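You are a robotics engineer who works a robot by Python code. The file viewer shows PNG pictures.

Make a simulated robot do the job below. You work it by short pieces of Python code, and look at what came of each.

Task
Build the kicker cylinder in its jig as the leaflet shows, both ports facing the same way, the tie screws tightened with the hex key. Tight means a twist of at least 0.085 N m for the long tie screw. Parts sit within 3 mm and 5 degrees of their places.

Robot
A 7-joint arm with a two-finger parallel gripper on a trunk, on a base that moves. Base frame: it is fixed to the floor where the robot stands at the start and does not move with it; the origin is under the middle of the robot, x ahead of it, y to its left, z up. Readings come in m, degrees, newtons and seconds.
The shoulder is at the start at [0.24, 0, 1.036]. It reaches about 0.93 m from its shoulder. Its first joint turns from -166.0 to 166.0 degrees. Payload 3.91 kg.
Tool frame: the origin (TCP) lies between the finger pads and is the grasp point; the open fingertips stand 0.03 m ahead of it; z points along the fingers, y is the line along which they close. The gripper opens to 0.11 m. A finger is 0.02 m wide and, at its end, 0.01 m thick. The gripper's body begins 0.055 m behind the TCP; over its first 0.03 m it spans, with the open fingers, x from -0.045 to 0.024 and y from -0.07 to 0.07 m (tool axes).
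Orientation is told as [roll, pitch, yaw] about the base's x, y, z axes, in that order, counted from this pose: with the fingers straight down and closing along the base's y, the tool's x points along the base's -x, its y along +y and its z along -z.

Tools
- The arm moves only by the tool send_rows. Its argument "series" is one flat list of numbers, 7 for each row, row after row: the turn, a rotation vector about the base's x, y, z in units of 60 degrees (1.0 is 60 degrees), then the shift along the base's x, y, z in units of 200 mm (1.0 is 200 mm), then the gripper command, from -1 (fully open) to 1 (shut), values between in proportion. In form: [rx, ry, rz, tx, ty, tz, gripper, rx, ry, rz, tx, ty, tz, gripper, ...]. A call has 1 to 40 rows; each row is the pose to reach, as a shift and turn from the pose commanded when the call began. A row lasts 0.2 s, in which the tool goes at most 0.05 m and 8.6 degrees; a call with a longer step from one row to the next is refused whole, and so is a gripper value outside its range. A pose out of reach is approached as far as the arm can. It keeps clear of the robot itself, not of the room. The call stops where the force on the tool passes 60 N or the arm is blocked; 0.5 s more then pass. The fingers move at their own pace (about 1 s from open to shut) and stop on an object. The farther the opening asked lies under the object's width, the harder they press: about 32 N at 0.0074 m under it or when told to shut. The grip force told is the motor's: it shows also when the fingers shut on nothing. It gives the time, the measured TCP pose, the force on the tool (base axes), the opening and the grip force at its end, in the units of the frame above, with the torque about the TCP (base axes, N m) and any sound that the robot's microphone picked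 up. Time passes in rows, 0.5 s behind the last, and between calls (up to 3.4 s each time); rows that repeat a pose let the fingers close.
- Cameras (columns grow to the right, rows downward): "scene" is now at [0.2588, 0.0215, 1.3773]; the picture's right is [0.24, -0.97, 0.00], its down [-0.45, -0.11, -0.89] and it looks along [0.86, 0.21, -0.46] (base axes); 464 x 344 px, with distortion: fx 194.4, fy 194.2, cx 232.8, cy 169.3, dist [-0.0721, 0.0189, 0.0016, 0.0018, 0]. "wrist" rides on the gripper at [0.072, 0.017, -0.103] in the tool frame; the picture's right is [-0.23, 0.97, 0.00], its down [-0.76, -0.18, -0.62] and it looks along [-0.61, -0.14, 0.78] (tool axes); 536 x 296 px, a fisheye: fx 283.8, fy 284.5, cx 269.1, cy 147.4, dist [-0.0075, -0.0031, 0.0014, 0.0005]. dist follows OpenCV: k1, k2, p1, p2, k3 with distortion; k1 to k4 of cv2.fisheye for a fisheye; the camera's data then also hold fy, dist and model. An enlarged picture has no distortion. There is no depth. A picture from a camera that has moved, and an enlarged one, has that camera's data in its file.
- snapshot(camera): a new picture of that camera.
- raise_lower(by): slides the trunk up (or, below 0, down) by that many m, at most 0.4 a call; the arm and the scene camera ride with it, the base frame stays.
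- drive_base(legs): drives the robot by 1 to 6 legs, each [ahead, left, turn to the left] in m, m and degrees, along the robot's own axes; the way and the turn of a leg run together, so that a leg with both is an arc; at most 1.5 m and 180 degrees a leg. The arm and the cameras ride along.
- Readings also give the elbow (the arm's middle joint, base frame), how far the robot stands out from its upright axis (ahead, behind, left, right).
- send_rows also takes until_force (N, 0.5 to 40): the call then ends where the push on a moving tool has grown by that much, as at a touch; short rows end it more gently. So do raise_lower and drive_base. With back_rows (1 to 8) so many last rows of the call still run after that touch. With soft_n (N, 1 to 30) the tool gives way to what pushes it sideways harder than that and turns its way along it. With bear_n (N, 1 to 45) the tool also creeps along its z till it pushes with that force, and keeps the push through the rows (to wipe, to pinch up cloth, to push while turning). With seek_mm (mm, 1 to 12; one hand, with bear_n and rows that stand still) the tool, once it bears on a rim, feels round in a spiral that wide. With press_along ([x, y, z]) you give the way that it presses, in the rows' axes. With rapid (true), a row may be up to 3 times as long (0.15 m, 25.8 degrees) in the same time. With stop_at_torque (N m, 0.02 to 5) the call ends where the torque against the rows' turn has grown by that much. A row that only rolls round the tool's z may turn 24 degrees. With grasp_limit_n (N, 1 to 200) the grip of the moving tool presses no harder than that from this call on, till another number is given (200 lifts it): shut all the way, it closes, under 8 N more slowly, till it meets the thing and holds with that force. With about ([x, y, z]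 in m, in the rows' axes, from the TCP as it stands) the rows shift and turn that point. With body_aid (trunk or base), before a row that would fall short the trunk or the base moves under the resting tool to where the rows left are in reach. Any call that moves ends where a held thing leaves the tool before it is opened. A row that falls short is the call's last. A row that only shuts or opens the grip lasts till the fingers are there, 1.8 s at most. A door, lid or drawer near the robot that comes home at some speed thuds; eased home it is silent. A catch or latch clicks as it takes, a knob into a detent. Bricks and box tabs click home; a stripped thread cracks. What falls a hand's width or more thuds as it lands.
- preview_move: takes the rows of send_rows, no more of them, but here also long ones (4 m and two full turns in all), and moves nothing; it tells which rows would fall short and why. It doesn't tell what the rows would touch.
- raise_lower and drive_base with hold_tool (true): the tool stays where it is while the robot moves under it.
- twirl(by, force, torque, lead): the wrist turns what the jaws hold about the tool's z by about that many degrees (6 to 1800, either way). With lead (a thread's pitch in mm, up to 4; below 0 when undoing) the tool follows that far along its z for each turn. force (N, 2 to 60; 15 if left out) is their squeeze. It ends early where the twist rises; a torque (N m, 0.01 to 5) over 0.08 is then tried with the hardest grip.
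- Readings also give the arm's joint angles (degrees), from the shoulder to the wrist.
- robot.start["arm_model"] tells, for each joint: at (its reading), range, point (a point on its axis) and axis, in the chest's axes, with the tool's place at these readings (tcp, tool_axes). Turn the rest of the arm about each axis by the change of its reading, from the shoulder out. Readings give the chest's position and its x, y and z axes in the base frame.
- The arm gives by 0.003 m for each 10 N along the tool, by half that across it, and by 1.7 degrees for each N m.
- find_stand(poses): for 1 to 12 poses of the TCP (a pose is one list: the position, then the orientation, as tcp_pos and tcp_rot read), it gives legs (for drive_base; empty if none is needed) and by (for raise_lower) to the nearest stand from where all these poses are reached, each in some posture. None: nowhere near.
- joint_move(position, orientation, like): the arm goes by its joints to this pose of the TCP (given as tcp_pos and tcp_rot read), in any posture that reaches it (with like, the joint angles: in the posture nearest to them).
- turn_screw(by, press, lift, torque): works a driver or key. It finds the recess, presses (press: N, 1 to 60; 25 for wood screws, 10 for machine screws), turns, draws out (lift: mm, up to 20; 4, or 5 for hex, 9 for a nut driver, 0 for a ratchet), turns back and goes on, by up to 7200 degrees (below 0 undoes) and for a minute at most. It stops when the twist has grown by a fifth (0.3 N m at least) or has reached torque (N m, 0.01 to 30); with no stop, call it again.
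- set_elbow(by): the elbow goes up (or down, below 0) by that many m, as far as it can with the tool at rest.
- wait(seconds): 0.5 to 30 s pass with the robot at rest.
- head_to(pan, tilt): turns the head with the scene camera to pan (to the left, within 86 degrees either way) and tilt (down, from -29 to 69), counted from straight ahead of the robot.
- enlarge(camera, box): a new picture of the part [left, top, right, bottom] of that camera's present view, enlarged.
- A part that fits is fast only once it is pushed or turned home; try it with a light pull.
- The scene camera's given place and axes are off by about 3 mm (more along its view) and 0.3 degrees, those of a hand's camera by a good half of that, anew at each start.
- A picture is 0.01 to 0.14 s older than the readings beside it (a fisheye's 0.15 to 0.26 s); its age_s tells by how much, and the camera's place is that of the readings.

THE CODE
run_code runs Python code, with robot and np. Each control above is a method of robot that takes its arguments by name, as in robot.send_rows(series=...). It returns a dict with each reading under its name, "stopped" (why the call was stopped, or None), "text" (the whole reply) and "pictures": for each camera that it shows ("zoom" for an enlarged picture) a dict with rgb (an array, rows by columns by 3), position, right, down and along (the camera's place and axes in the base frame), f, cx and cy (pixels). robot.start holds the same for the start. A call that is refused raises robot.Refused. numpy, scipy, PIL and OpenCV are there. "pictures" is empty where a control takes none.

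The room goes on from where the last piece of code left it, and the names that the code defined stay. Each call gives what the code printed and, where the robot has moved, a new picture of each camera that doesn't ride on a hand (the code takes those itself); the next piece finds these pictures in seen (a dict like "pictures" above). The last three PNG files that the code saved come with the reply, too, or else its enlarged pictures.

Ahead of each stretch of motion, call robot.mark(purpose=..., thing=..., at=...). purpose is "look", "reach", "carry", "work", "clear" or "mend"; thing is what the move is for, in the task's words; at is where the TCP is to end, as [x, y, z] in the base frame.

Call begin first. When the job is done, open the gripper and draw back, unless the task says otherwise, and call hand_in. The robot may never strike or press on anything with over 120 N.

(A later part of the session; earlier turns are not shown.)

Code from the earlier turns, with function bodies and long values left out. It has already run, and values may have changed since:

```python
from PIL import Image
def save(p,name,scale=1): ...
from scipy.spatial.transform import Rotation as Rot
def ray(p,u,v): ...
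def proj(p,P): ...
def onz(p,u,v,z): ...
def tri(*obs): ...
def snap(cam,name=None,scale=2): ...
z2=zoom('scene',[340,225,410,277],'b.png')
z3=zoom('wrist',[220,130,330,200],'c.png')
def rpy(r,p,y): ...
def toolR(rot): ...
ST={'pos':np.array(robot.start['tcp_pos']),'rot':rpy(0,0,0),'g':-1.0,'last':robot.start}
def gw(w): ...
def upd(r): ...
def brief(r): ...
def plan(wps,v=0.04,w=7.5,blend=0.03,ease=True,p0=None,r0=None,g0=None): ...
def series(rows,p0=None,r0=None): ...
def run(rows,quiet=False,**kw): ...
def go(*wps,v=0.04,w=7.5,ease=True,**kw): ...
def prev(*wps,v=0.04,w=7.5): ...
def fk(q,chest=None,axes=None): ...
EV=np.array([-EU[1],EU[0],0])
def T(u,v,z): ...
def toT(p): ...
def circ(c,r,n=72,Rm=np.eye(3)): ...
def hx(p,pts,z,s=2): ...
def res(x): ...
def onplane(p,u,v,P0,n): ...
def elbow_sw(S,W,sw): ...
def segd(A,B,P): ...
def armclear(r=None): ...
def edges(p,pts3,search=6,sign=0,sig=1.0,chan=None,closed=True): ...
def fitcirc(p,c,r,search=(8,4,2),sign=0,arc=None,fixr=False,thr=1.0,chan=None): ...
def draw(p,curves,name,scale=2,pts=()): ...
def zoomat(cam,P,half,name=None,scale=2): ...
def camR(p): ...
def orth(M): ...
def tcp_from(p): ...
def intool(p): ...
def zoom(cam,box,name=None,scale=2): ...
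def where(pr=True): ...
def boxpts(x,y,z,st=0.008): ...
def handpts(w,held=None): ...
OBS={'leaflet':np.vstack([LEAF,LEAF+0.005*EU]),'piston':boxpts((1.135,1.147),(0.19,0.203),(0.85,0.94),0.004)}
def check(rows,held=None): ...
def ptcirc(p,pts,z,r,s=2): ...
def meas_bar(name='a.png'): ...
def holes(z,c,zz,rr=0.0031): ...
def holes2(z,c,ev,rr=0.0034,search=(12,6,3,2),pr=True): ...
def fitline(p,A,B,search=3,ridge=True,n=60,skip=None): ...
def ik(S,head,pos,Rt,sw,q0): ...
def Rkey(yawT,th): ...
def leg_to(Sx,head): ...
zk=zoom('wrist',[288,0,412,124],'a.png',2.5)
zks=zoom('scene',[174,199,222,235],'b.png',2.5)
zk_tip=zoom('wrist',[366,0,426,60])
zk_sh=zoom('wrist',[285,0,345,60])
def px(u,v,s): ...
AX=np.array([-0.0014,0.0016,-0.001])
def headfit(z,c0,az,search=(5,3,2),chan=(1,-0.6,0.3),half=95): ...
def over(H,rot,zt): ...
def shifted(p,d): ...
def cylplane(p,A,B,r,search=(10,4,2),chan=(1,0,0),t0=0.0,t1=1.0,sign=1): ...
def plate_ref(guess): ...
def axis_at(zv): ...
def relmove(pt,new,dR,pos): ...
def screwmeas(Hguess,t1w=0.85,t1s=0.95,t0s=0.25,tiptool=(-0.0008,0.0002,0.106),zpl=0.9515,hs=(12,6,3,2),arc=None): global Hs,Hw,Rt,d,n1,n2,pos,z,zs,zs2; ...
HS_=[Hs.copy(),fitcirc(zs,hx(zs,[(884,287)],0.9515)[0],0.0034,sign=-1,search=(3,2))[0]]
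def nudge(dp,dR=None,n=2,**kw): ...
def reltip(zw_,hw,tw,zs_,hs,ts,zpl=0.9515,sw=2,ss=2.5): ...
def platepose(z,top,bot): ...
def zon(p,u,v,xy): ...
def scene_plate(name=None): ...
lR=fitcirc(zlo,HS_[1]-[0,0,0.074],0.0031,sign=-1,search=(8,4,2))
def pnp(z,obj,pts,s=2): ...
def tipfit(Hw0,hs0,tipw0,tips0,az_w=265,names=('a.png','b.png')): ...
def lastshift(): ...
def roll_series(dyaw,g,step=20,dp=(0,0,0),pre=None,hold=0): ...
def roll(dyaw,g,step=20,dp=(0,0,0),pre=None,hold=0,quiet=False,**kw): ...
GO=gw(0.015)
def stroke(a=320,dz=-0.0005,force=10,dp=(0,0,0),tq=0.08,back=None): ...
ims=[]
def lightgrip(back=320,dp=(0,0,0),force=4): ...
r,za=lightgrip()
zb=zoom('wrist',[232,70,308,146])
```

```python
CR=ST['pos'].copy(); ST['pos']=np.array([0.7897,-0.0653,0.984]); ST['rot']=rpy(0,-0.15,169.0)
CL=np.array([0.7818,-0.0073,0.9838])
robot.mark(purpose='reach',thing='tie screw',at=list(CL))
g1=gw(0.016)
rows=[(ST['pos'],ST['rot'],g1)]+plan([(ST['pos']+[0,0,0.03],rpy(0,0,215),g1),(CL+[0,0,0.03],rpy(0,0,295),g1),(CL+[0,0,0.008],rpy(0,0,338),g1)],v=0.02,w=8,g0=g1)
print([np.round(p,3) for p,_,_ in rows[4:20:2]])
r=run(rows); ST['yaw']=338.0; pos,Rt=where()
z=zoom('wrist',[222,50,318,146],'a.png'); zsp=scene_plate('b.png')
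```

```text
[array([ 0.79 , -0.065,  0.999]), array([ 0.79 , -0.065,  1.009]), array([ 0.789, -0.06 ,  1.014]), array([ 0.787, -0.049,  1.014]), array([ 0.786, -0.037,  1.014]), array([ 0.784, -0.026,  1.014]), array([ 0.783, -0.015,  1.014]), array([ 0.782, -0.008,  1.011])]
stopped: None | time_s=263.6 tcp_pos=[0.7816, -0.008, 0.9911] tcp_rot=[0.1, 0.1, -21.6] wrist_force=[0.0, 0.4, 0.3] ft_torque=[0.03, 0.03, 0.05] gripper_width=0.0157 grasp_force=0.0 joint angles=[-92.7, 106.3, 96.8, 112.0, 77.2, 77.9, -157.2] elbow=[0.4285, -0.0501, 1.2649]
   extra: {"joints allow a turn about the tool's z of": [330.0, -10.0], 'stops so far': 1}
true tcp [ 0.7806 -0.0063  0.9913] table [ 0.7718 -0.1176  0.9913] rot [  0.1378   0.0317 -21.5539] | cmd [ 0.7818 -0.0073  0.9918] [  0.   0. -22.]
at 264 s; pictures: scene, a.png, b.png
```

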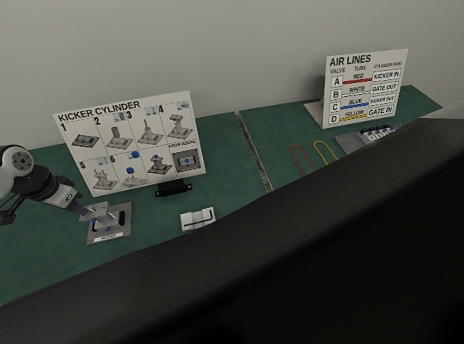

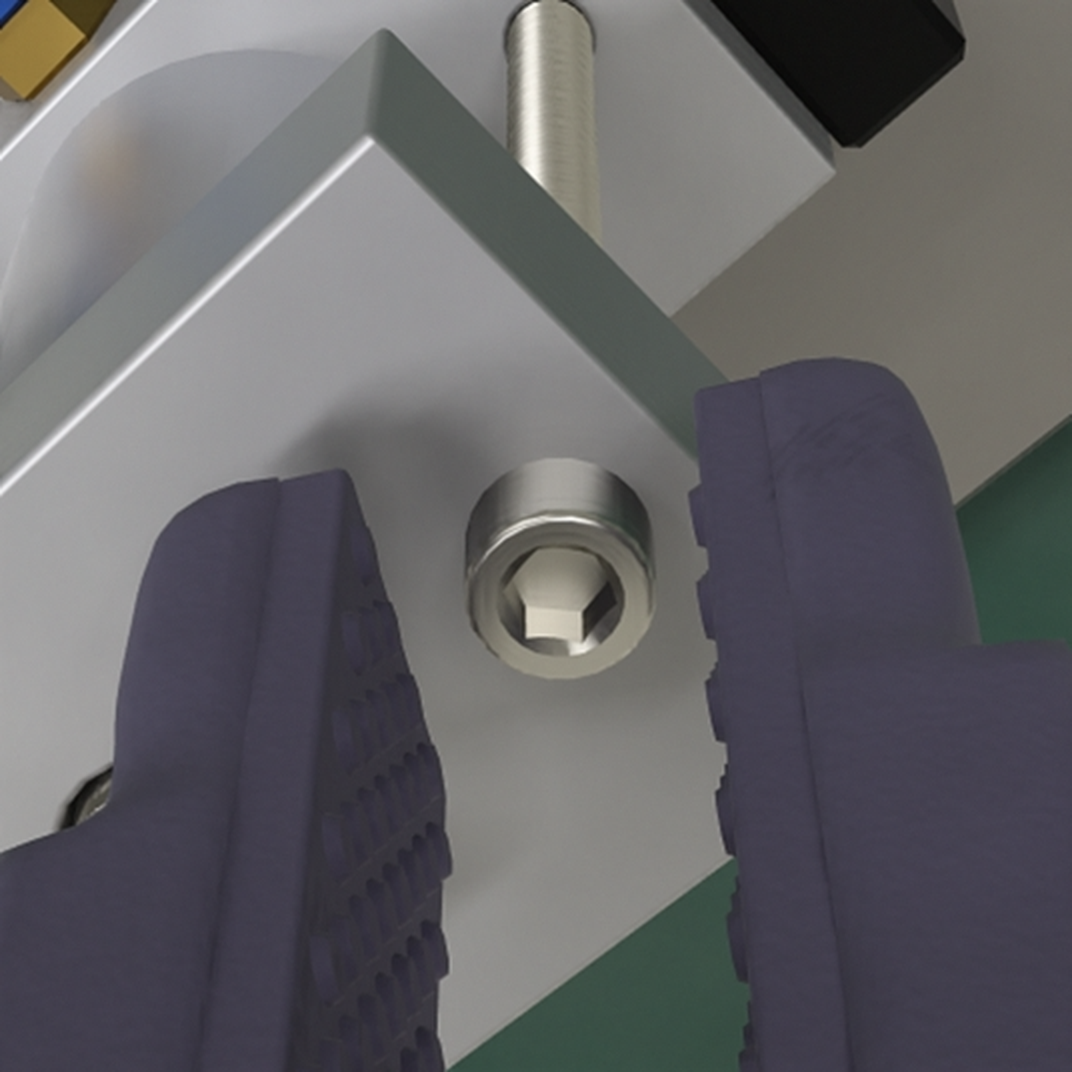

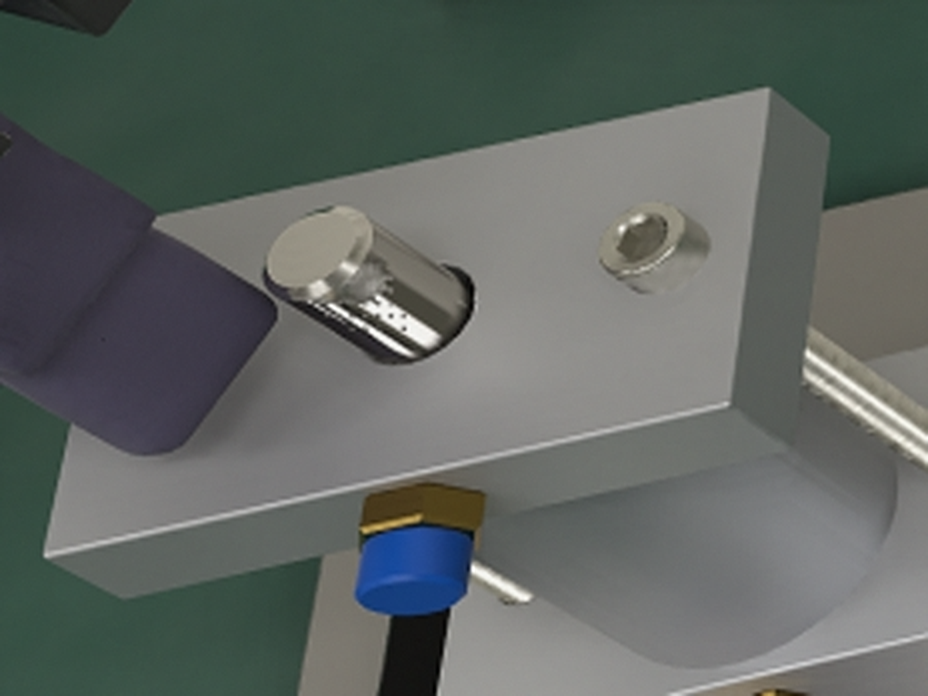

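```python
print('right head z (scene)',zon(zsp,*px(641,238,2),lR[0]))
h=hx(intool(z),[(562,601)],0.0335)[0]; print(h)
dp=toolR(ST['rot'])@np.array([h[0]+0.0016,h[1]-0.0016,0.008]); print(dp)
r=nudge(dp,n=3)
za=zoom('wrist',[232,70,308,146])
r=robot.send_rows(series=[0,0,0,0,0,0,1.0],grasp_limit_n=4); ST['g']=1.0; print('grip',r['gripper_width'],r['grasp_force'],r['wrist_force'])
robot.mark(purpose='work',thing='tie screw',at=list(ST['pos']))
r=roll(-326,1.0,step=10,dp=(0,0,-0.0006),stop_at_torque=0.025)
zb=zoom('wrist',[232,70,308,146]); Image.fromarray(np.hstack([za['rgb'],zb['rgb']])).save('a.png'); print(ST['yaw'])
```

```text
right head z (scene) (np.float64(0.9578646868437399), np.float64(1.020262508543583e-05))
[-0.0036  0.0012  0.0335]
[ 0.0017 -0.0012 -0.008 ]
stopped: None | time_s=264.6 tcp_pos=[0.7849, -0.0081, 0.9844] tcp_rot=[0.0, 0.0, -21.9] wrist_force=[-0.7, 0.3, 0.5] ft_torque=[0.01, 0.01, 0.01] gripper_width=0.0157 grasp_force=0.0 joint angles=[-92.1, 105.8, 97.6, 111.9, 78.0, 77.3, -157.4] elbow=[0.432, -0.0476, 1.2638]
   extra: {"joints allow a turn about the tool's z of": [330.0, -10.0], 'stops so far': 1}
grip 0.0091 6.5 [1.4, -0.7, 0.2]
stopped: stopped in row 22: the torque grew by the amount asked; the commanded pose is now the measured one | time_s=272.5 tcp_pos=[0.7809, -0.0069, 0.983] tcp_rot=[0.1, -0.6, 148.8] wrist_force=[-0.5, -0.7, 0.6] ft_torque=[0.0, 0.03, -0.01] gripper_width=0.009 grasp_force=20.0 joint angles=[-93.0, 96.8, 91.5, 111.9, 84.4, 86.7, 30.8] elbow=[0.4227, -0.0396, 1.2095]
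   extra: {"joints allow a turn about the tool's z of": [140.0, -200.0], 'stops so far': 1, 'stopped in row 22': 'the torque grew by the amount asked; the commanded pose is now the measured one'}
148.8
at 272 s; pictures: scene, a.png
```

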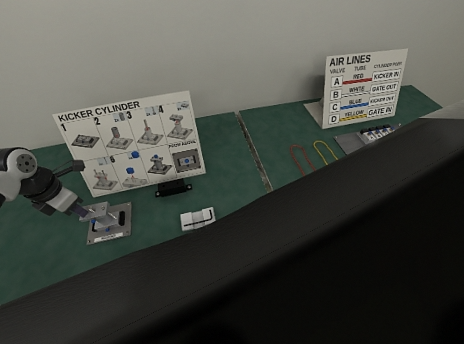

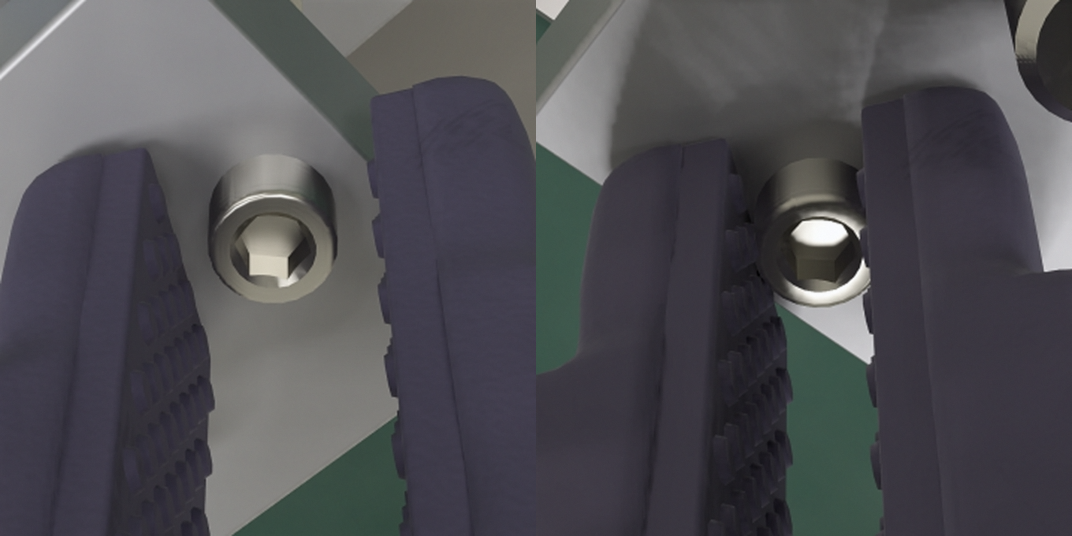

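```python
prs={'5':((710,320),(588,531)),'L_far_out':((965,815),(158,355)),'L_far_in':((680,750),(416,291)),'R_far_in':((370,672),(682,228)),'R_far_out':((60,597),(933,168)),'L_near_out':((1240,305),(200,735)),'L_near_in':((920,213),(472,668)),'R_near_in':((566,120),(750,600)),'gap_far_L':((650,719),(438,314)),'gap_near_L':((881,192),(492,693)),'gap_near_R':((560,101),(752,627))}
for k,(a,b) in prs.items():
    X,e=tri((zk,*px(*a,2.5)),(zks,*px(*b,2.5))); zz={'5':0.865}.get(k,0.852 if 'gap' in k else 0.8595); print(k,toT(X),round(e[0],4),'| wrist only',toT(hx(zk,[a],zz,2.5)[0]))
for k,a in {'tip':(1123,422),'long1':(1000,391),'long2':(450,240),'short_tip':(176,535),'short2':(240,320)}.items(): print(k,toT(hx(zk,[a],0.8625,2.5)[0]))
print(tri((zk,*px(710,320,2.5)),(z3,*px(525,568,2)),(z2,*px(501,392,2))))
print(tri((zk,*px(965,815,2.5)),(z3,*px(925,632,2)),(z2,*px(190,256,2))))
print(tri((zk,*px(881,192,2.5)),(z3,*px(600,414,2)),(z2,*px(436,473,2))))
# block height from the front view
a=hx(z3,[(822,348)],0.85)[0]; print('block top above table',zon(z3,*px(832,390,2),a)[0]-0.85,' gap floor',zon(z3,*px(601,416,2),hx(z3,[(599,410)],0.85)[0])[0]-0.85)
def gam(p,name,scale=2,g=0.45):
    q=dict(p); q['rgb']=(255*(p['rgb']/255.)**g).astype(np.uint8); save(q,name,scale); return q
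gam(zk_tip,'a.png'); gam(zk_sh,'b.png')
```

```text
5 [ 0.6954 -0.4372  0.8708] 0.0004 | wrist only [ 0.6959 -0.4354  0.865 ]
L_far_out [ 0.7377 -0.3837  0.8634] 0.0006 | wrist only [ 0.7382 -0.3819  0.8595]
L_far_in [ 0.7373 -0.4192  0.8651] 0.0005 | wrist only [ 0.7385 -0.4172  0.8595]
R_far_in [ 0.7362 -0.4563  0.867 ] 0.0005 | wrist only [ 0.738  -0.4545  0.8595]
R_far_out [ 0.7351 -0.4916  0.8694] 0.0003 | wrist only [ 0.7378 -0.4903  0.8595]
L_near_out [ 0.6836 -0.3838  0.8643] 0.0007 | wrist only [ 0.6834 -0.3816  0.8595]
L_near_in [ 0.683  -0.4193  0.8653] 0.0006 | wrist only [ 0.683  -0.4173  0.8595]
R_near_in [ 0.6831 -0.456   0.8645] 0.0003 | wrist only [ 0.6833 -0.4548  0.8595]
gap_far_L [ 0.7369 -0.4208  0.8571] 0.0004 | wrist only [ 0.738  -0.4189  0.852 ]
gap_near_L [ 0.6828 -0.4202  0.8556] 0.0004 | wrist only [ 0.6828 -0.419   0.852 ]
gap_near_R [ 0.6823 -0.4551  0.8569] 0.0003 | wrist only [ 0.6825 -0.4539  0.852 ]
tip [ 0.6957 -0.3888  0.8625]
long1 [ 0.6958 -0.4027  0.8625]
long2 [ 0.6952 -0.4627  0.8625]
short_tip [ 0.728  -0.4805  0.8625]
short2 [ 0.7067 -0.4806  0.8625]
(array([ 0.7523, -0.3312,  0.8677]), [0.0021316795343658936, 0.00031373924362446804, 0.002331912131642714])
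(array([ 0.7869, -0.2718,  0.8611]), [0.00245203964938455, 0.0002532899944443256, 0.002389280524916712])
(array([ 0.7371, -0.3157,  0.8519]), [0.0020840005472280466, 0.00010943215904403355, 0.0021881701634909934])
block top above table 0.010499909586487943  gap floor 0.0015143887053848948
at 272 s; pictures: a.png, b.png
```

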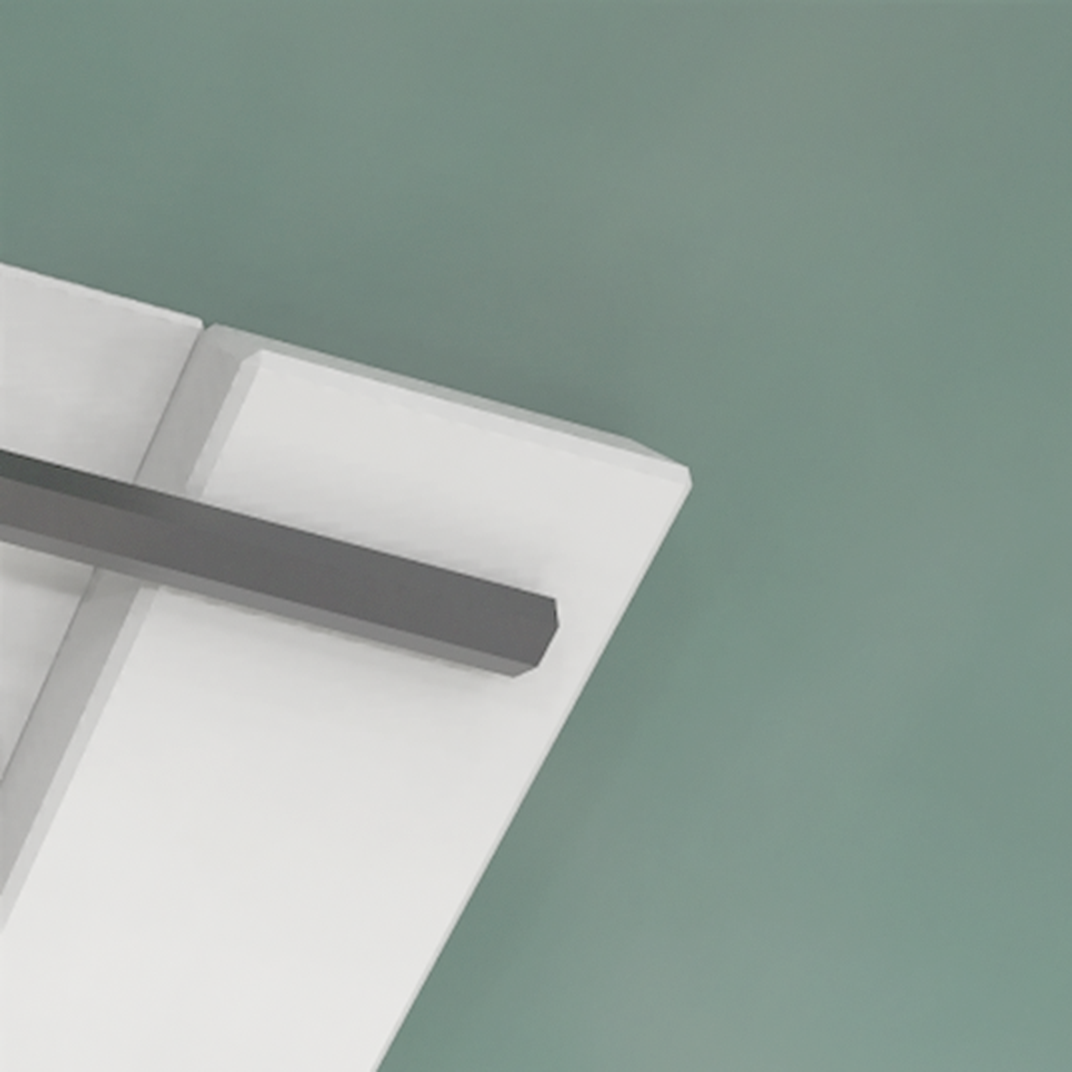

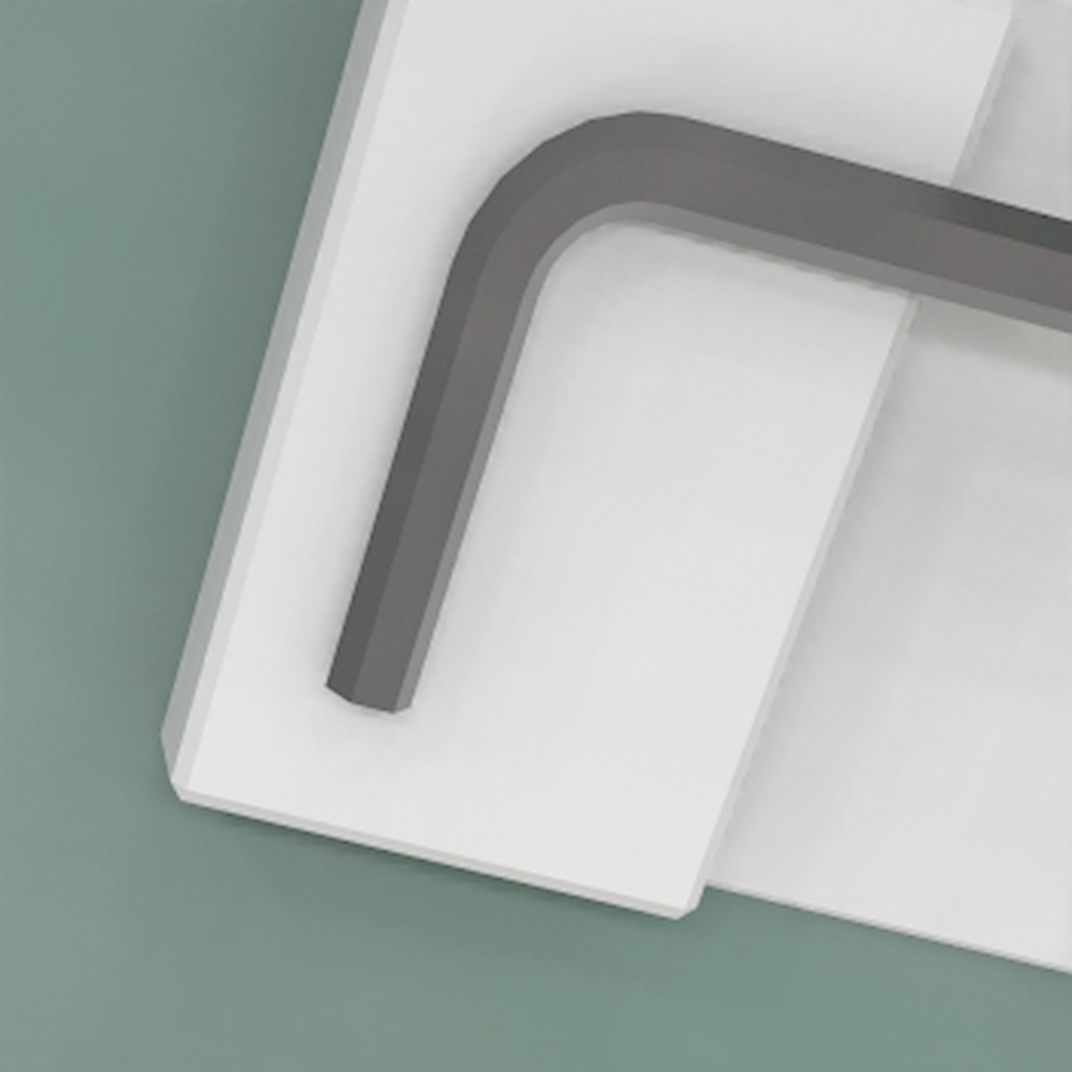

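```python
upd(r); ST['g']=1.0
TH=58; RK=rpy(0,TH,7.8-90); RtK=toolR(RK)
KG=T(0.6956,-0.432,0.8545)-RtK@np.array([-0.01,0,0.03]); print(toT(KG))
KPRE=KG+[0,0,0.03]-0.012*EV
g1=gw(0.016); g2=gw(0.022)
OBS['assy']=np.array([T(u,v,z_) for u,v,z_ in np.vstack([boxpts((0.736,0.796),(-0.186,-0.11),(0.85,0.952),0.005),boxpts((0.767,0.779),(-0.154,-0.142),(0.95,0.973),0.004)])]); OBS.pop('barrel',None)
OBS['block']=np.array([T(u,v,z_) for u,v,z_ in boxpts((0.82,0.865),(-0.415,-0.32),(0.85,0.894),0.006)])
rows=[(ST['pos'],ST['rot'],g1)]+plan([(ST['pos']+[0,0,0.04],rpy(0,0,128),g1,0.02),(T(0.76,-0.28,1.025),rpy(0,5,45),g2),(T(0.735,-0.43,0.99),rpy(0,24,-32),g2),(KPRE,RK,g2)],v=0.04,w=8.2,g0=g1)
check(rows[3:]); print(robot.preview_move(series=series(rows))['text'])
S=np.array(r['chest position'])+0.1*np.array(r['chest axes'][0]); qq=np.array(r['joint angles'],float)
for i,(p,rr,g) in enumerate(rows):
    if i%4==0 or i==len(rows)-1:
        qq,c=ik(S,18.3,p,toolR(rr),85-25*(i/len(rows))**2,qq); print(i,qq.round(0),round(c,4))
```

```text
[ 0.6955 -0.4521  0.8789]
30 rows; clearances {'leaflet': 0.131, 'assy': 0.012, 'block': 0.088}
would fall short: row 25, 26, 27, 28, 29, 30, 31, 32, 33 (row 25: joint 4 at its end (1 is at the shoulder); short by 0.008 m and 176.0 degrees; another posture of the arm reaches the last pose; with body_aid the robot looks for a place from which the rows are in reach)
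0 [-93.  96.  91. 112.  85.  88.  31.] 0.0
4 [-93.  99.  87. 112.  81.  90.  54.] 0.0
8 [-92. 100.  86. 120.  77.  89.  78.] 0.0
12 [-89. 101.  85. 127.  74.  88. 101.] 0.0
16 [-80. 103.  87. 131.  71.  90. 120.] 0.0
20 [-67. 105.  91. 133.  70.  94. 137.] 0.0
24 [-50. 107.  97. 135.  71.  97. 151.] 0.0
28 [-28. 105. 112. 137.  79. 105. 154.] 0.0
32 [ -9. 103. 126. 136.  83. 109. 156.] 0.0
at 272 s; pictures: scene
```

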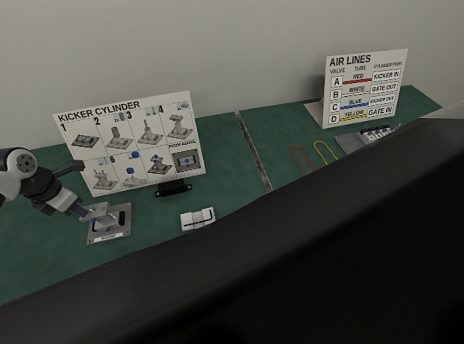

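```python
def series(rows,p0=None,r0=None):
    p0=ST['pos'] if p0 is None else p0; r0=ST['rot'] if r0 is None else r0
    s=[]; last=np.zeros(3)
    for p,r_,g in rows:
        v=(r_*r0.inv()).as_rotvec(); n=np.linalg.norm(v)
        if n>1e-6:
            v2=v*(1-2*np.pi/n)
            if np.linalg.norm(v2-last)<np.linalg.norm(v-last): v=v2
        last=v
        s+=list(np.degrees(v)/60)+list((p-p0)/0.2)+[float(np.clip(g,-1,1))]
    return [float(x) for x in s]
rows=[(ST['pos'],ST['rot'],g1)]+plan([(ST['pos']+[0,0,0.04],rpy(0,0,128),g1,0.02),(T(0.76,-0.28,1.025),rpy(0,5,45),g2),(T(0.735,-0.43,0.99),rpy(0,24,-32),g2),(KPRE,RK,g2)],v=0.04,w=7.6,g0=g1)
s=np.array(series(rows)).reshape(-1,7); print(len(rows),np.linalg.norm(np.diff(s[:,:3],axis=0),axis=1).max()*60)
print(robot.preview_move(series=series(rows))['text'])
print(robot.preview_move(series=series(rows[::2]+[rows[-1],(KG,RK,g2)]))['text'])
```

```text
35 11.94237402938327
every row is in reach
every row is in reach
at 272 s; pictures: scene
```

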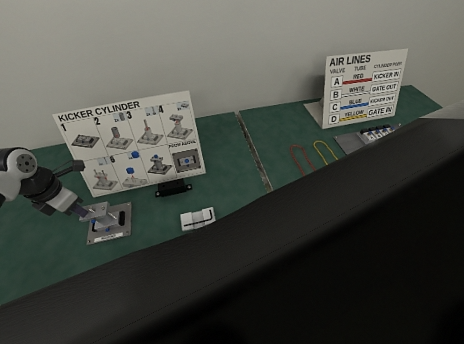

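```python
zbL=zb
robot.mark(purpose='reach',thing='hex key',at=list(KG))
try: r=run(rows,grasp_limit_n=200)
except robot.Refused as e:
    print('refused',e); r=run(rows[:20],grasp_limit_n=200); r=run(rows[20:])
pos,Rt=where(); armclear()
z=zoom('wrist',[150,0,390,240]); gam(z,'a.png',2.5,0.7); zsp=scene_plate('b.png')
```

```text
stopped: None | time_s=280.4 tcp_pos=[0.7551, -0.3599, 0.9094] tcp_rot=[0.4, 58.1, -81.9] wrist_force=[-0.4, 0.7, -0.5] ft_torque=[-0.03, 0.0, -0.01] gripper_width=0.0218 grasp_force=0.0 joint angles=[-7.0, 106.1, 128.3, 136.6, 82.2, 105.2, 156.0] elbow=[0.8501, -0.2619, 1.2479]
   extra: {"joints allow a turn about the tool's z of": [10.0, -330.0], 'stops so far': 1}
true tcp [ 0.7547 -0.3582  0.911 ] table [ 0.6959 -0.4622  0.911 ] rot [  0.6795  58.0237 -81.7858] | cmd [ 0.7545 -0.3602  0.9089] [ -0.   58.  -82.2]
forearm axis to leaflet 0.263 swivel 58 shoulder [ 0.4584 -0.4559  1.168 ]
at 280 s; pictures: scene, a.png, b.png
```

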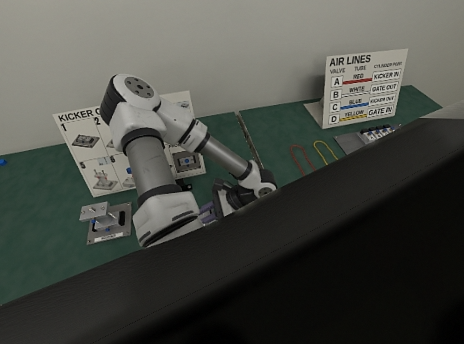

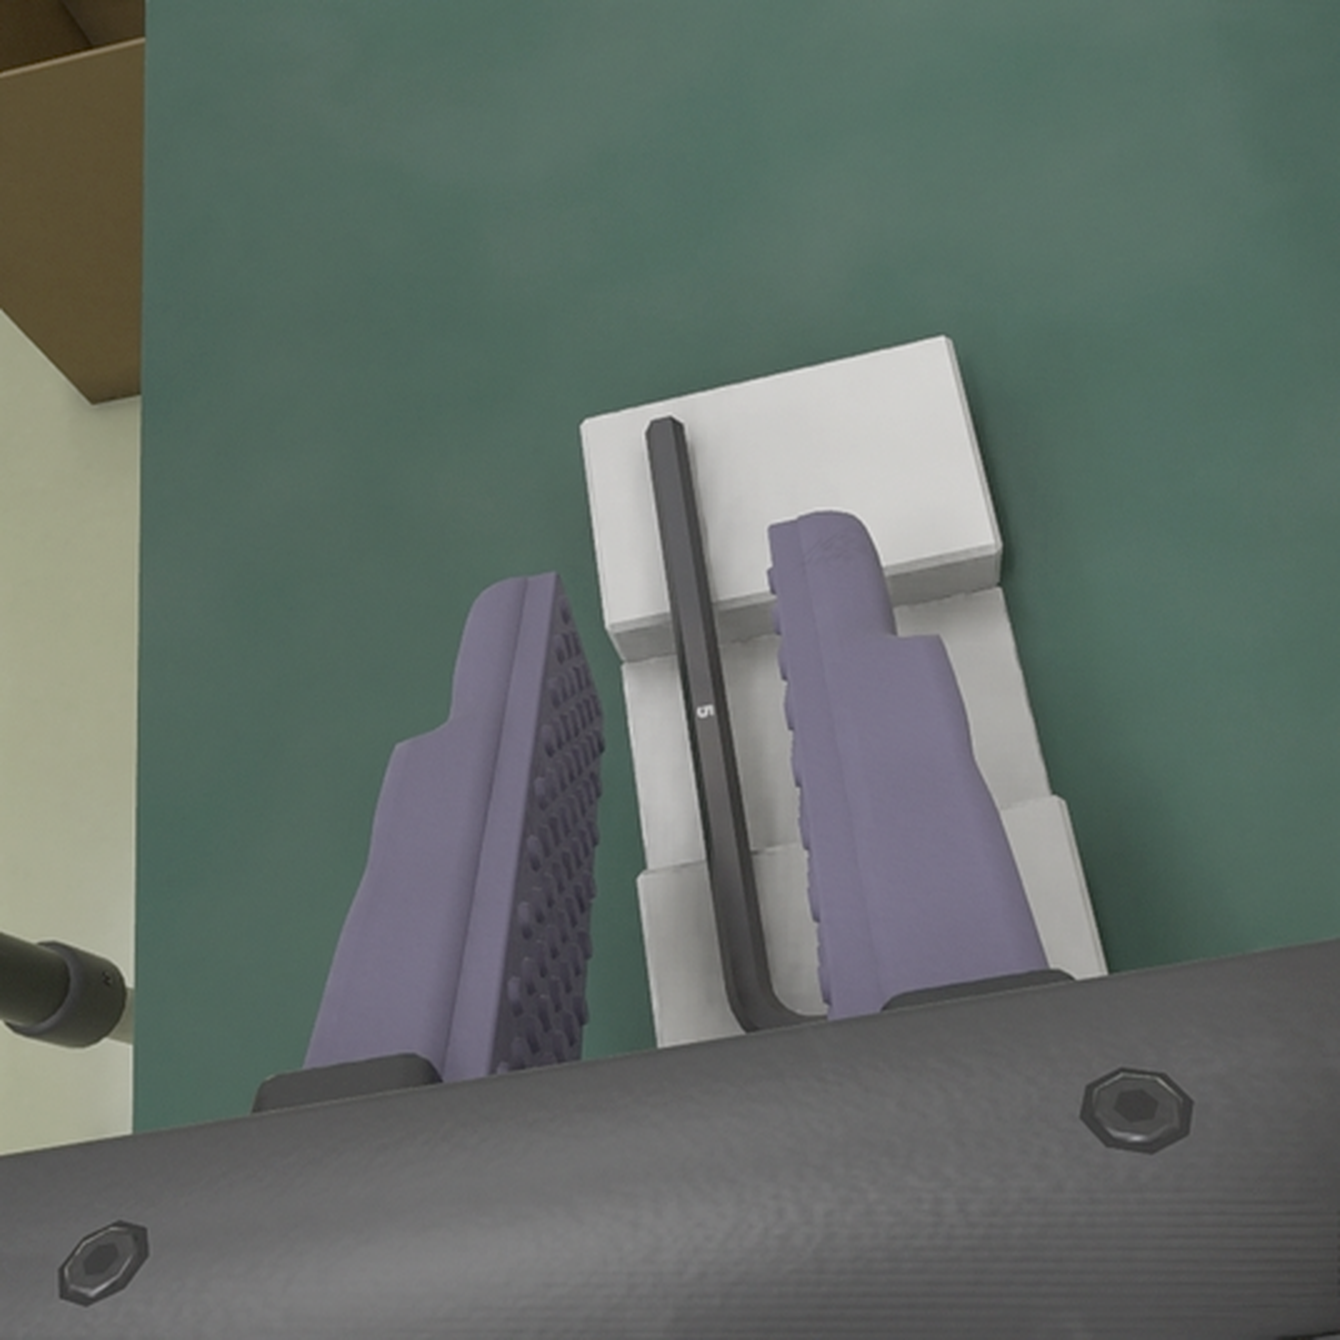

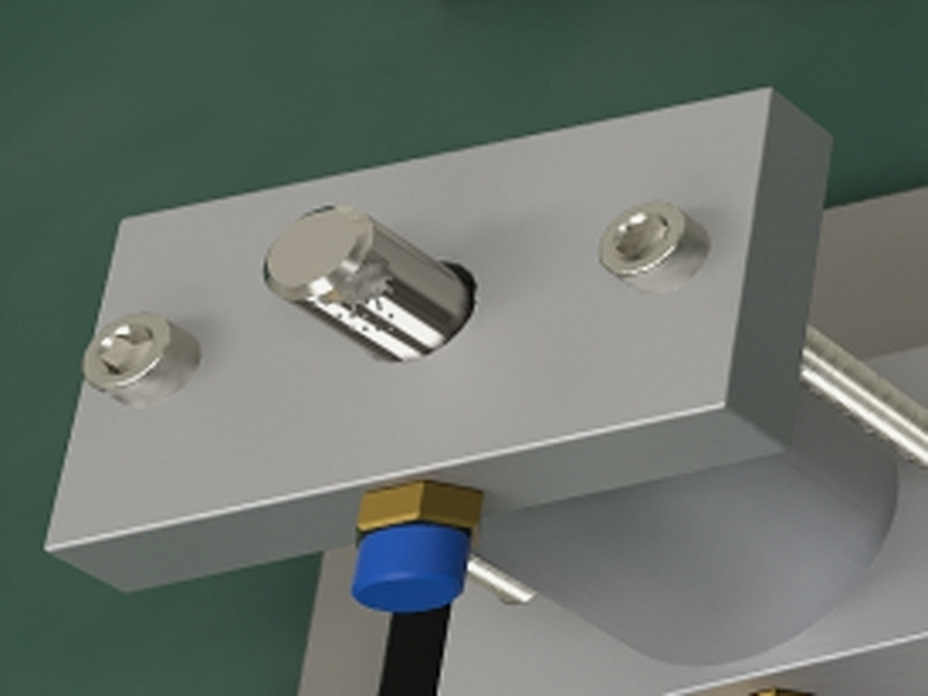

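```python
P=hx(z,[(665,418),(706,711),(744,980)],0.8655,2.5); print([toT(p) for p in P]); d=P[0]-P[2]; print('key yaw',np.degrees(np.arctan2(-d[0],d[1])))
c=hx(z,[(581,422),(950,338),(608,630),(1002,545)],0.86,2.5); print([toT(p) for p in c],np.linalg.norm(c[0]-c[1]),np.linalg.norm(c[2]-c[3]))
print(tri((z,*px(706,711,2.5)),(zk,*px(710,320,2.5))))
corner=pos+Rt@(np.array([-0.01,0,0.03])+AX); print('corner now',toT(corner))
want=P[1]+0.0035*EV; want[2]=0.855
print('move',toT(want-corner),'planned',toT(KG-KPRE))
```

```text
[array([ 0.6971, -0.3879,  0.8655]), array([ 0.6964, -0.4354,  0.8655]), array([ 0.6959, -0.4726,  0.8655])]
key yaw 7.4310172065855715
[array([ 0.6838, -0.3809,  0.86  ]), array([ 0.7399, -0.3813,  0.86  ]), array([ 0.6837, -0.4172,  0.86  ]), array([ 0.7399, -0.417 ,  0.86  ])] 0.05618935291945152 0.05616439368827702
(array([ 0.751 , -0.331 ,  0.8636]), [0.000182971972842695, 0.000182971972842701])
corner now [ 0.6978 -0.4437  0.886 ]
move [-0.0014  0.0117 -0.031 ] planned [ 0.     0.012 -0.03 ]
at 280 s; pictures: none, as the robot has not moved
```

```python
ywant=rpy(0,0,7.5).apply([1,0,0]); print(Rt[:,1]); dv=np.cross(Rt[:,1],ywant); print(np.degrees(dv))
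RKc=Rot.from_rotvec(dv)*ST['rot']; KGc=ST['pos']+T(-0.0014,0.0117,-0.030)
rows=plan([(KGc+[0,0,0.008],RKc,gw(0.018),0.012),(KGc,RKc,gw(0.018),0.004)])
r=run(rows,until_force=4); pos,Rt=where()
z=zoom('wrist',[170,0,370,200]); gam(z,'a.png',2.5,0.7)
```

```text
[0.9911 0.1329 0.0063]
[-0.047   0.3567 -0.1378]
stopped: None | time_s=282.5 tcp_pos=[0.7505, -0.348, 0.8796] tcp_rot=[-0.7, 58.2, -82.7] wrist_force=[-0.3, 0.2, 0.1] ft_torque=[0.0, 0.02, 0.03] gripper_width=0.0187 grasp_force=0.1 joint angles=[-6.9, 102.8, 132.9, 135.1, 86.6, 103.6, 155.8] elbow=[0.8544, -0.2579, 1.2231]
   extra: {"joints allow a turn about the tool's z of": [10.0, -330.0], 'stops so far': 1}
true tcp [ 0.7518 -0.3461  0.8798] table [ 0.6948 -0.4498  0.8798] rot [ -0.4975  58.1137 -82.5655] | cmd [ 0.7515 -0.3488  0.8789] [ -0.679   57.9996 -82.9136]
at 283 s; pictures: scene, a.png
```

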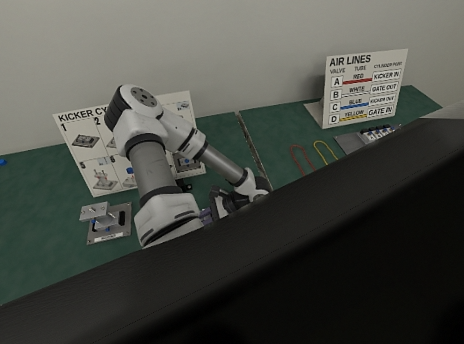

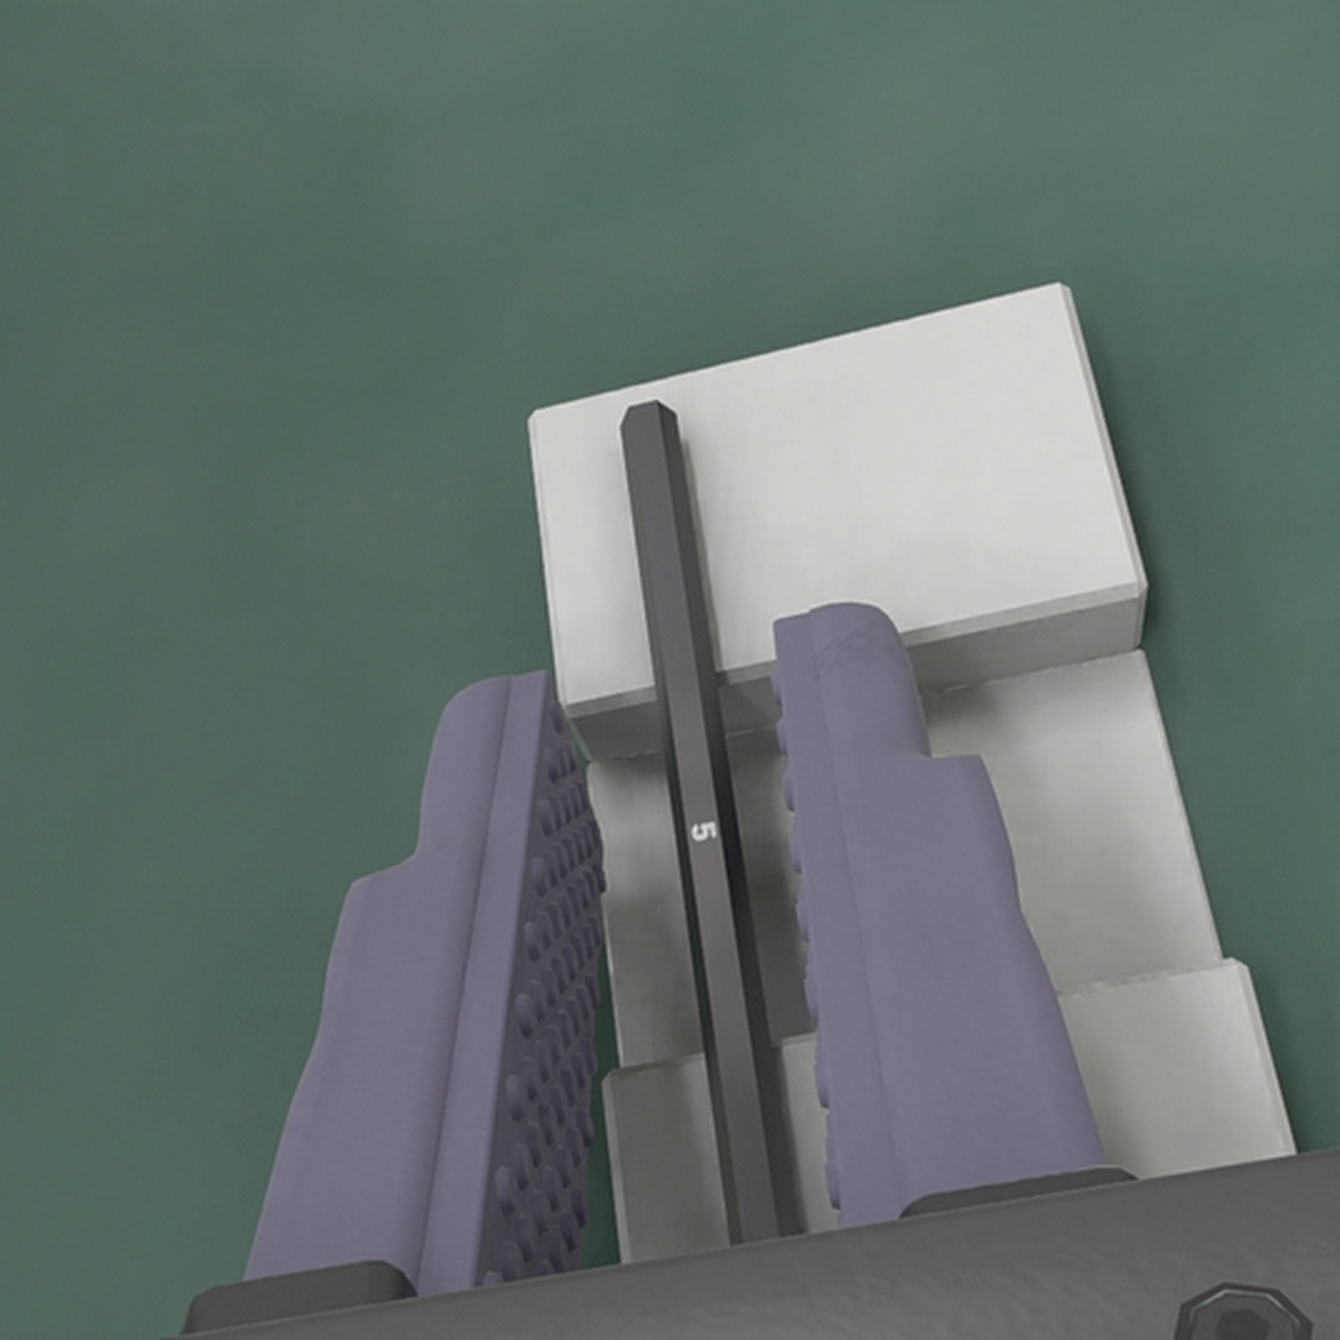

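```python
c=hx(z,[(529,416),(1070,286),(566,712),(1148,586)],0.86,2.5); print(np.linalg.norm(c[0]-c[1]),np.linalg.norm(c[2]-c[3]))
P=hx(z,[(643,403),(704,831),(760,1200)],0.8655,2.5); print([Rt.T@(p-pos) for p in P],np.linalg.norm(P[0]-P[1]))
zkg0=z; KG_cmd=ST['pos'].copy(); RK_cmd=ST['rot']
r=run([(ST['pos'],ST['rot'],1.0)]); pos,Rt=where(); KG_meas=(pos,Rt)
zkg=zoom('wrist',[170,0,370,200]); gam(zkg,'a.png',2.5,0.7)
```

```text
0.055509209957351854 0.05509812605688471
[array([0.0197, 0.0026, 0.0587]), array([-0.005 ,  0.0026,  0.019 ]), array([-0.0227,  0.0029, -0.0095])] 0.04684186395638587
stopped: None | time_s=283.3 tcp_pos=[0.7506, -0.3481, 0.8795] tcp_rot=[-0.7, 58.2, -82.7] wrist_force=[-0.3, -0.3, 0.3] ft_torque=[0.0, 0.0, 0.01] gripper_width=0.0048 grasp_force=32.2 joint angles=[-6.9, 102.8, 132.9, 135.1, 86.6, 103.6, 155.8] elbow=[0.8544, -0.2579, 1.2231]
   extra: {'mean force': [0.16, -0.14, -0.2], "joints allow a turn about the tool's z of": [10.0, -330.0], 'stops so far': 1}
true tcp [ 0.7519 -0.3461  0.8798] table [ 0.6949 -0.4498  0.8798] rot [ -0.4865  58.1057 -82.5537] | cmd [ 0.7515 -0.3488  0.8789] [ -0.679   57.9996 -82.9136]
at 283 s; pictures: scene, a.png
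```

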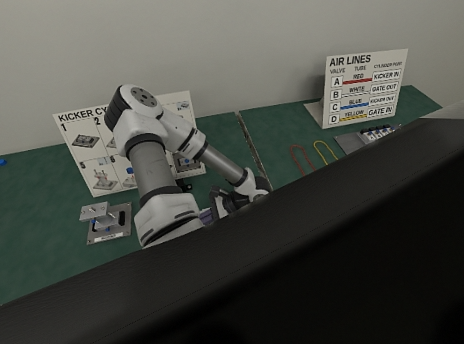

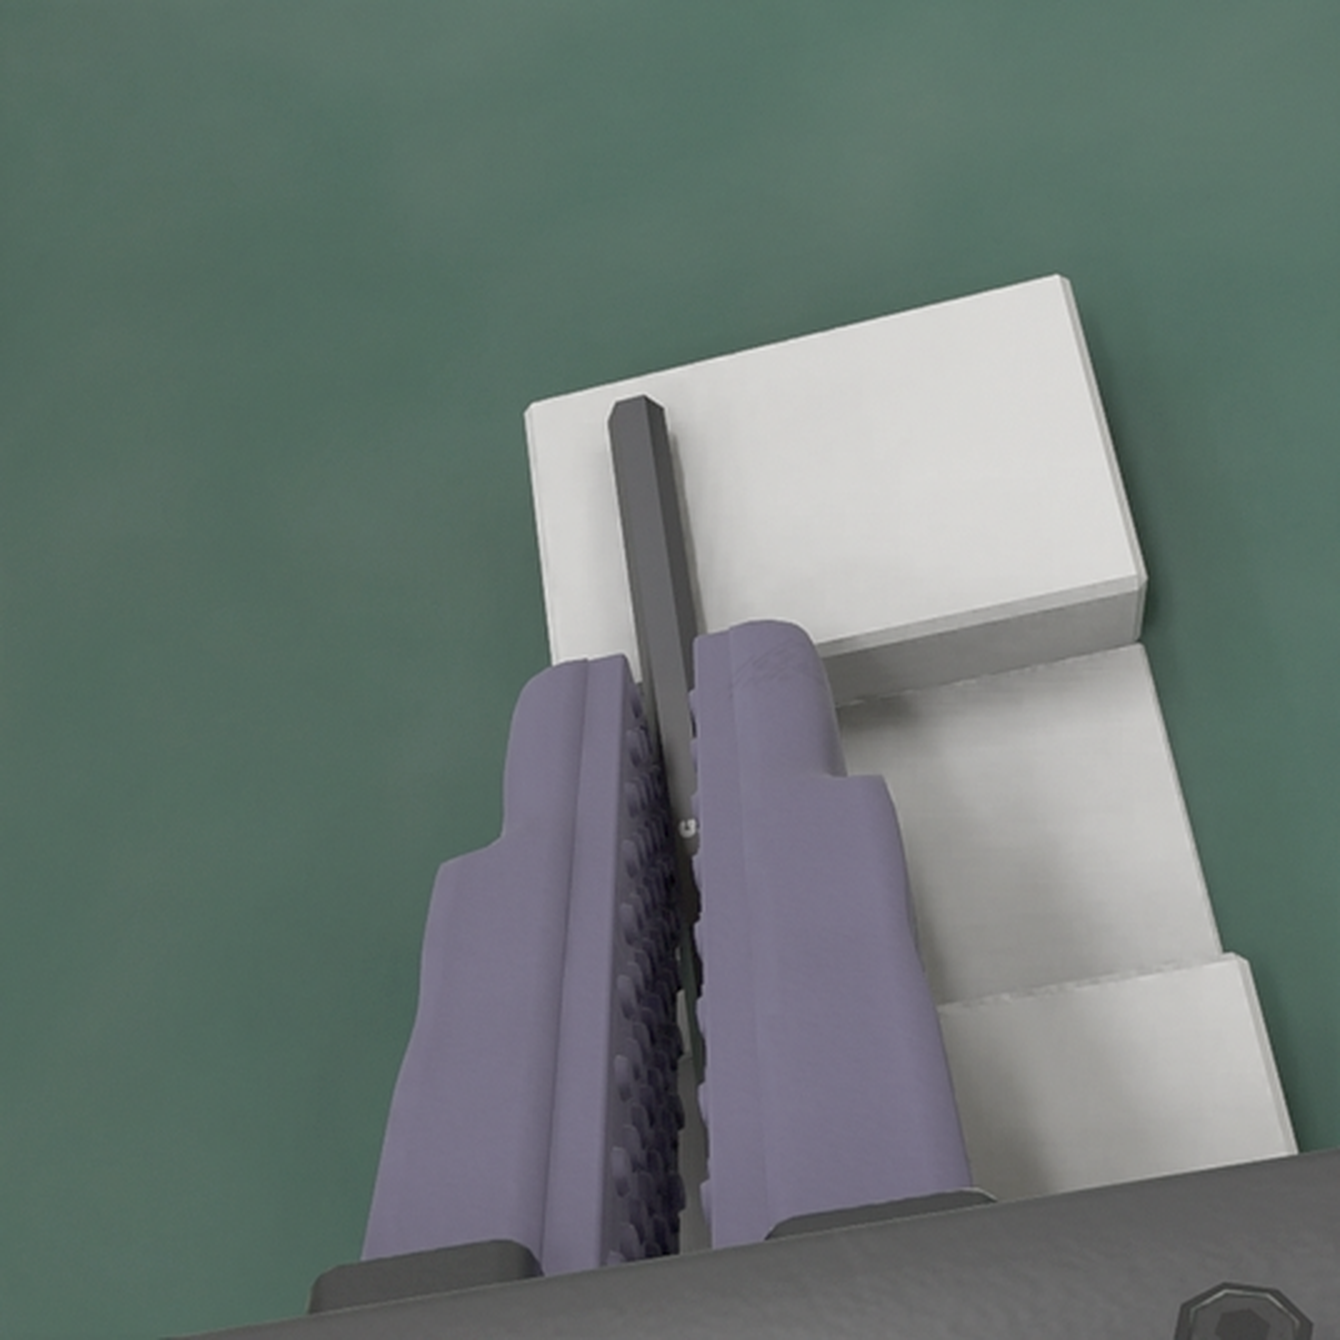

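```python
P=hx(zkg,[(631,398),(687,828)],0.8655,2.5); kd=(P[0]-P[1])/np.linalg.norm(P[0]-P[1])
KD=Rt.T@kd; KT=Rt.T@(P[0]-[0,0,0.0025]-pos); print(KD,KT,np.degrees(np.arctan2(KD[0],KD[2])))
PIT=-np.degrees(np.arctan2(KD[0],KD[2]))
def keypose(xy,ztip,yaw):
    R_=rpy(0,PIT,yaw); return np.array([xy[0],xy[1],ztip])-toolR(R_)@(KT-AX),R_
XR=np.array([0.7895,-0.065]); XL=np.array([0.7815,-0.0075])
Ph,Rh=keypose(XR,0.969,142)
rows=plan([(KG_cmd+[0,0,0.035],RK_cmd,None,0.015),(T(0.735,-0.43,1.0),rpy(0,24,-32),None),(T(0.765,-0.30,1.05),rpy(0,-5,50),None),(Ph+[0,0,0.025],rpy(0,PIT,132),None),(Ph,Rh,None,0.012)],v=0.04,w=8.2)
keypts=np.array([KT-s*KD for s in np.linspace(0,0.092,24)]+[KT-0.092*KD+[0,s,0] for s in np.linspace(0,0.034,8)])
check(rows,keypts); print(robot.preview_move(series=series(rows))['text'])
```

```text
[0.5284 0.0074 0.849 ] [0.0181 0.0015 0.0608] 31.895234338994737
35 rows; clearances {'leaflet': 0.114, 'assy': 0.019, 'block': 0.084}
every row is in reach
at 283 s; pictures: scene
```

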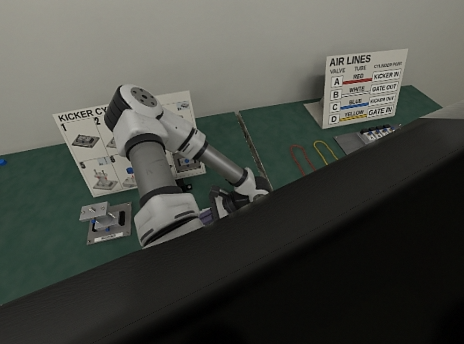

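```python
robot.mark(purpose='carry',thing='hex key',at=list(Ph))
r=run(rows); pos,Rt=where(); armclear(); ST['yaw']=142.0
print('key dir',Rt@KD,'tip',pos+Rt@KT)
z=zoomat('wrist',pos+Rt@KT,48); gam(z,'a.png',2.5,0.7)
zs=zoomat('scene',np.r_[XR,0.985],24); gam(zs,'b.png',3,0.7)
```

```text
stopped: None | time_s=290.6 tcp_pos=[0.8022, -0.0753, 1.0317] tcp_rot=[-0.2, -32.0, 141.9] wrist_force=[-0.2, -0.6, -0.6] ft_torque=[-0.01, 0.03, 0.01] gripper_width=0.0048 grasp_force=32.1 joint angles=[-72.3, 114.0, 99.6, 115.8, 81.3, 102.2, 17.4] elbow=[0.5481, -0.0523, 1.311]
   extra: {"joints allow a turn about the tool's z of": [150.0, -120.0], 'stops so far': 1}
true tcp [ 0.8023 -0.0748  1.031 ] table [ 0.7834 -0.1885  1.031 ] rot [ -0.1201 -32.0548 142.0014] | cmd [ 0.8021 -0.075   1.0318] [  0.     -31.8952 142.    ]
forearm axis to leaflet 0.202 swivel 65 shoulder [ 0.4586 -0.4558  1.1676]
key dir [-0.0057 -0.0027 -1.    ] tip [ 0.7881 -0.0655  0.9698]
at 291 s; pictures: scene, a.png, b.png
```

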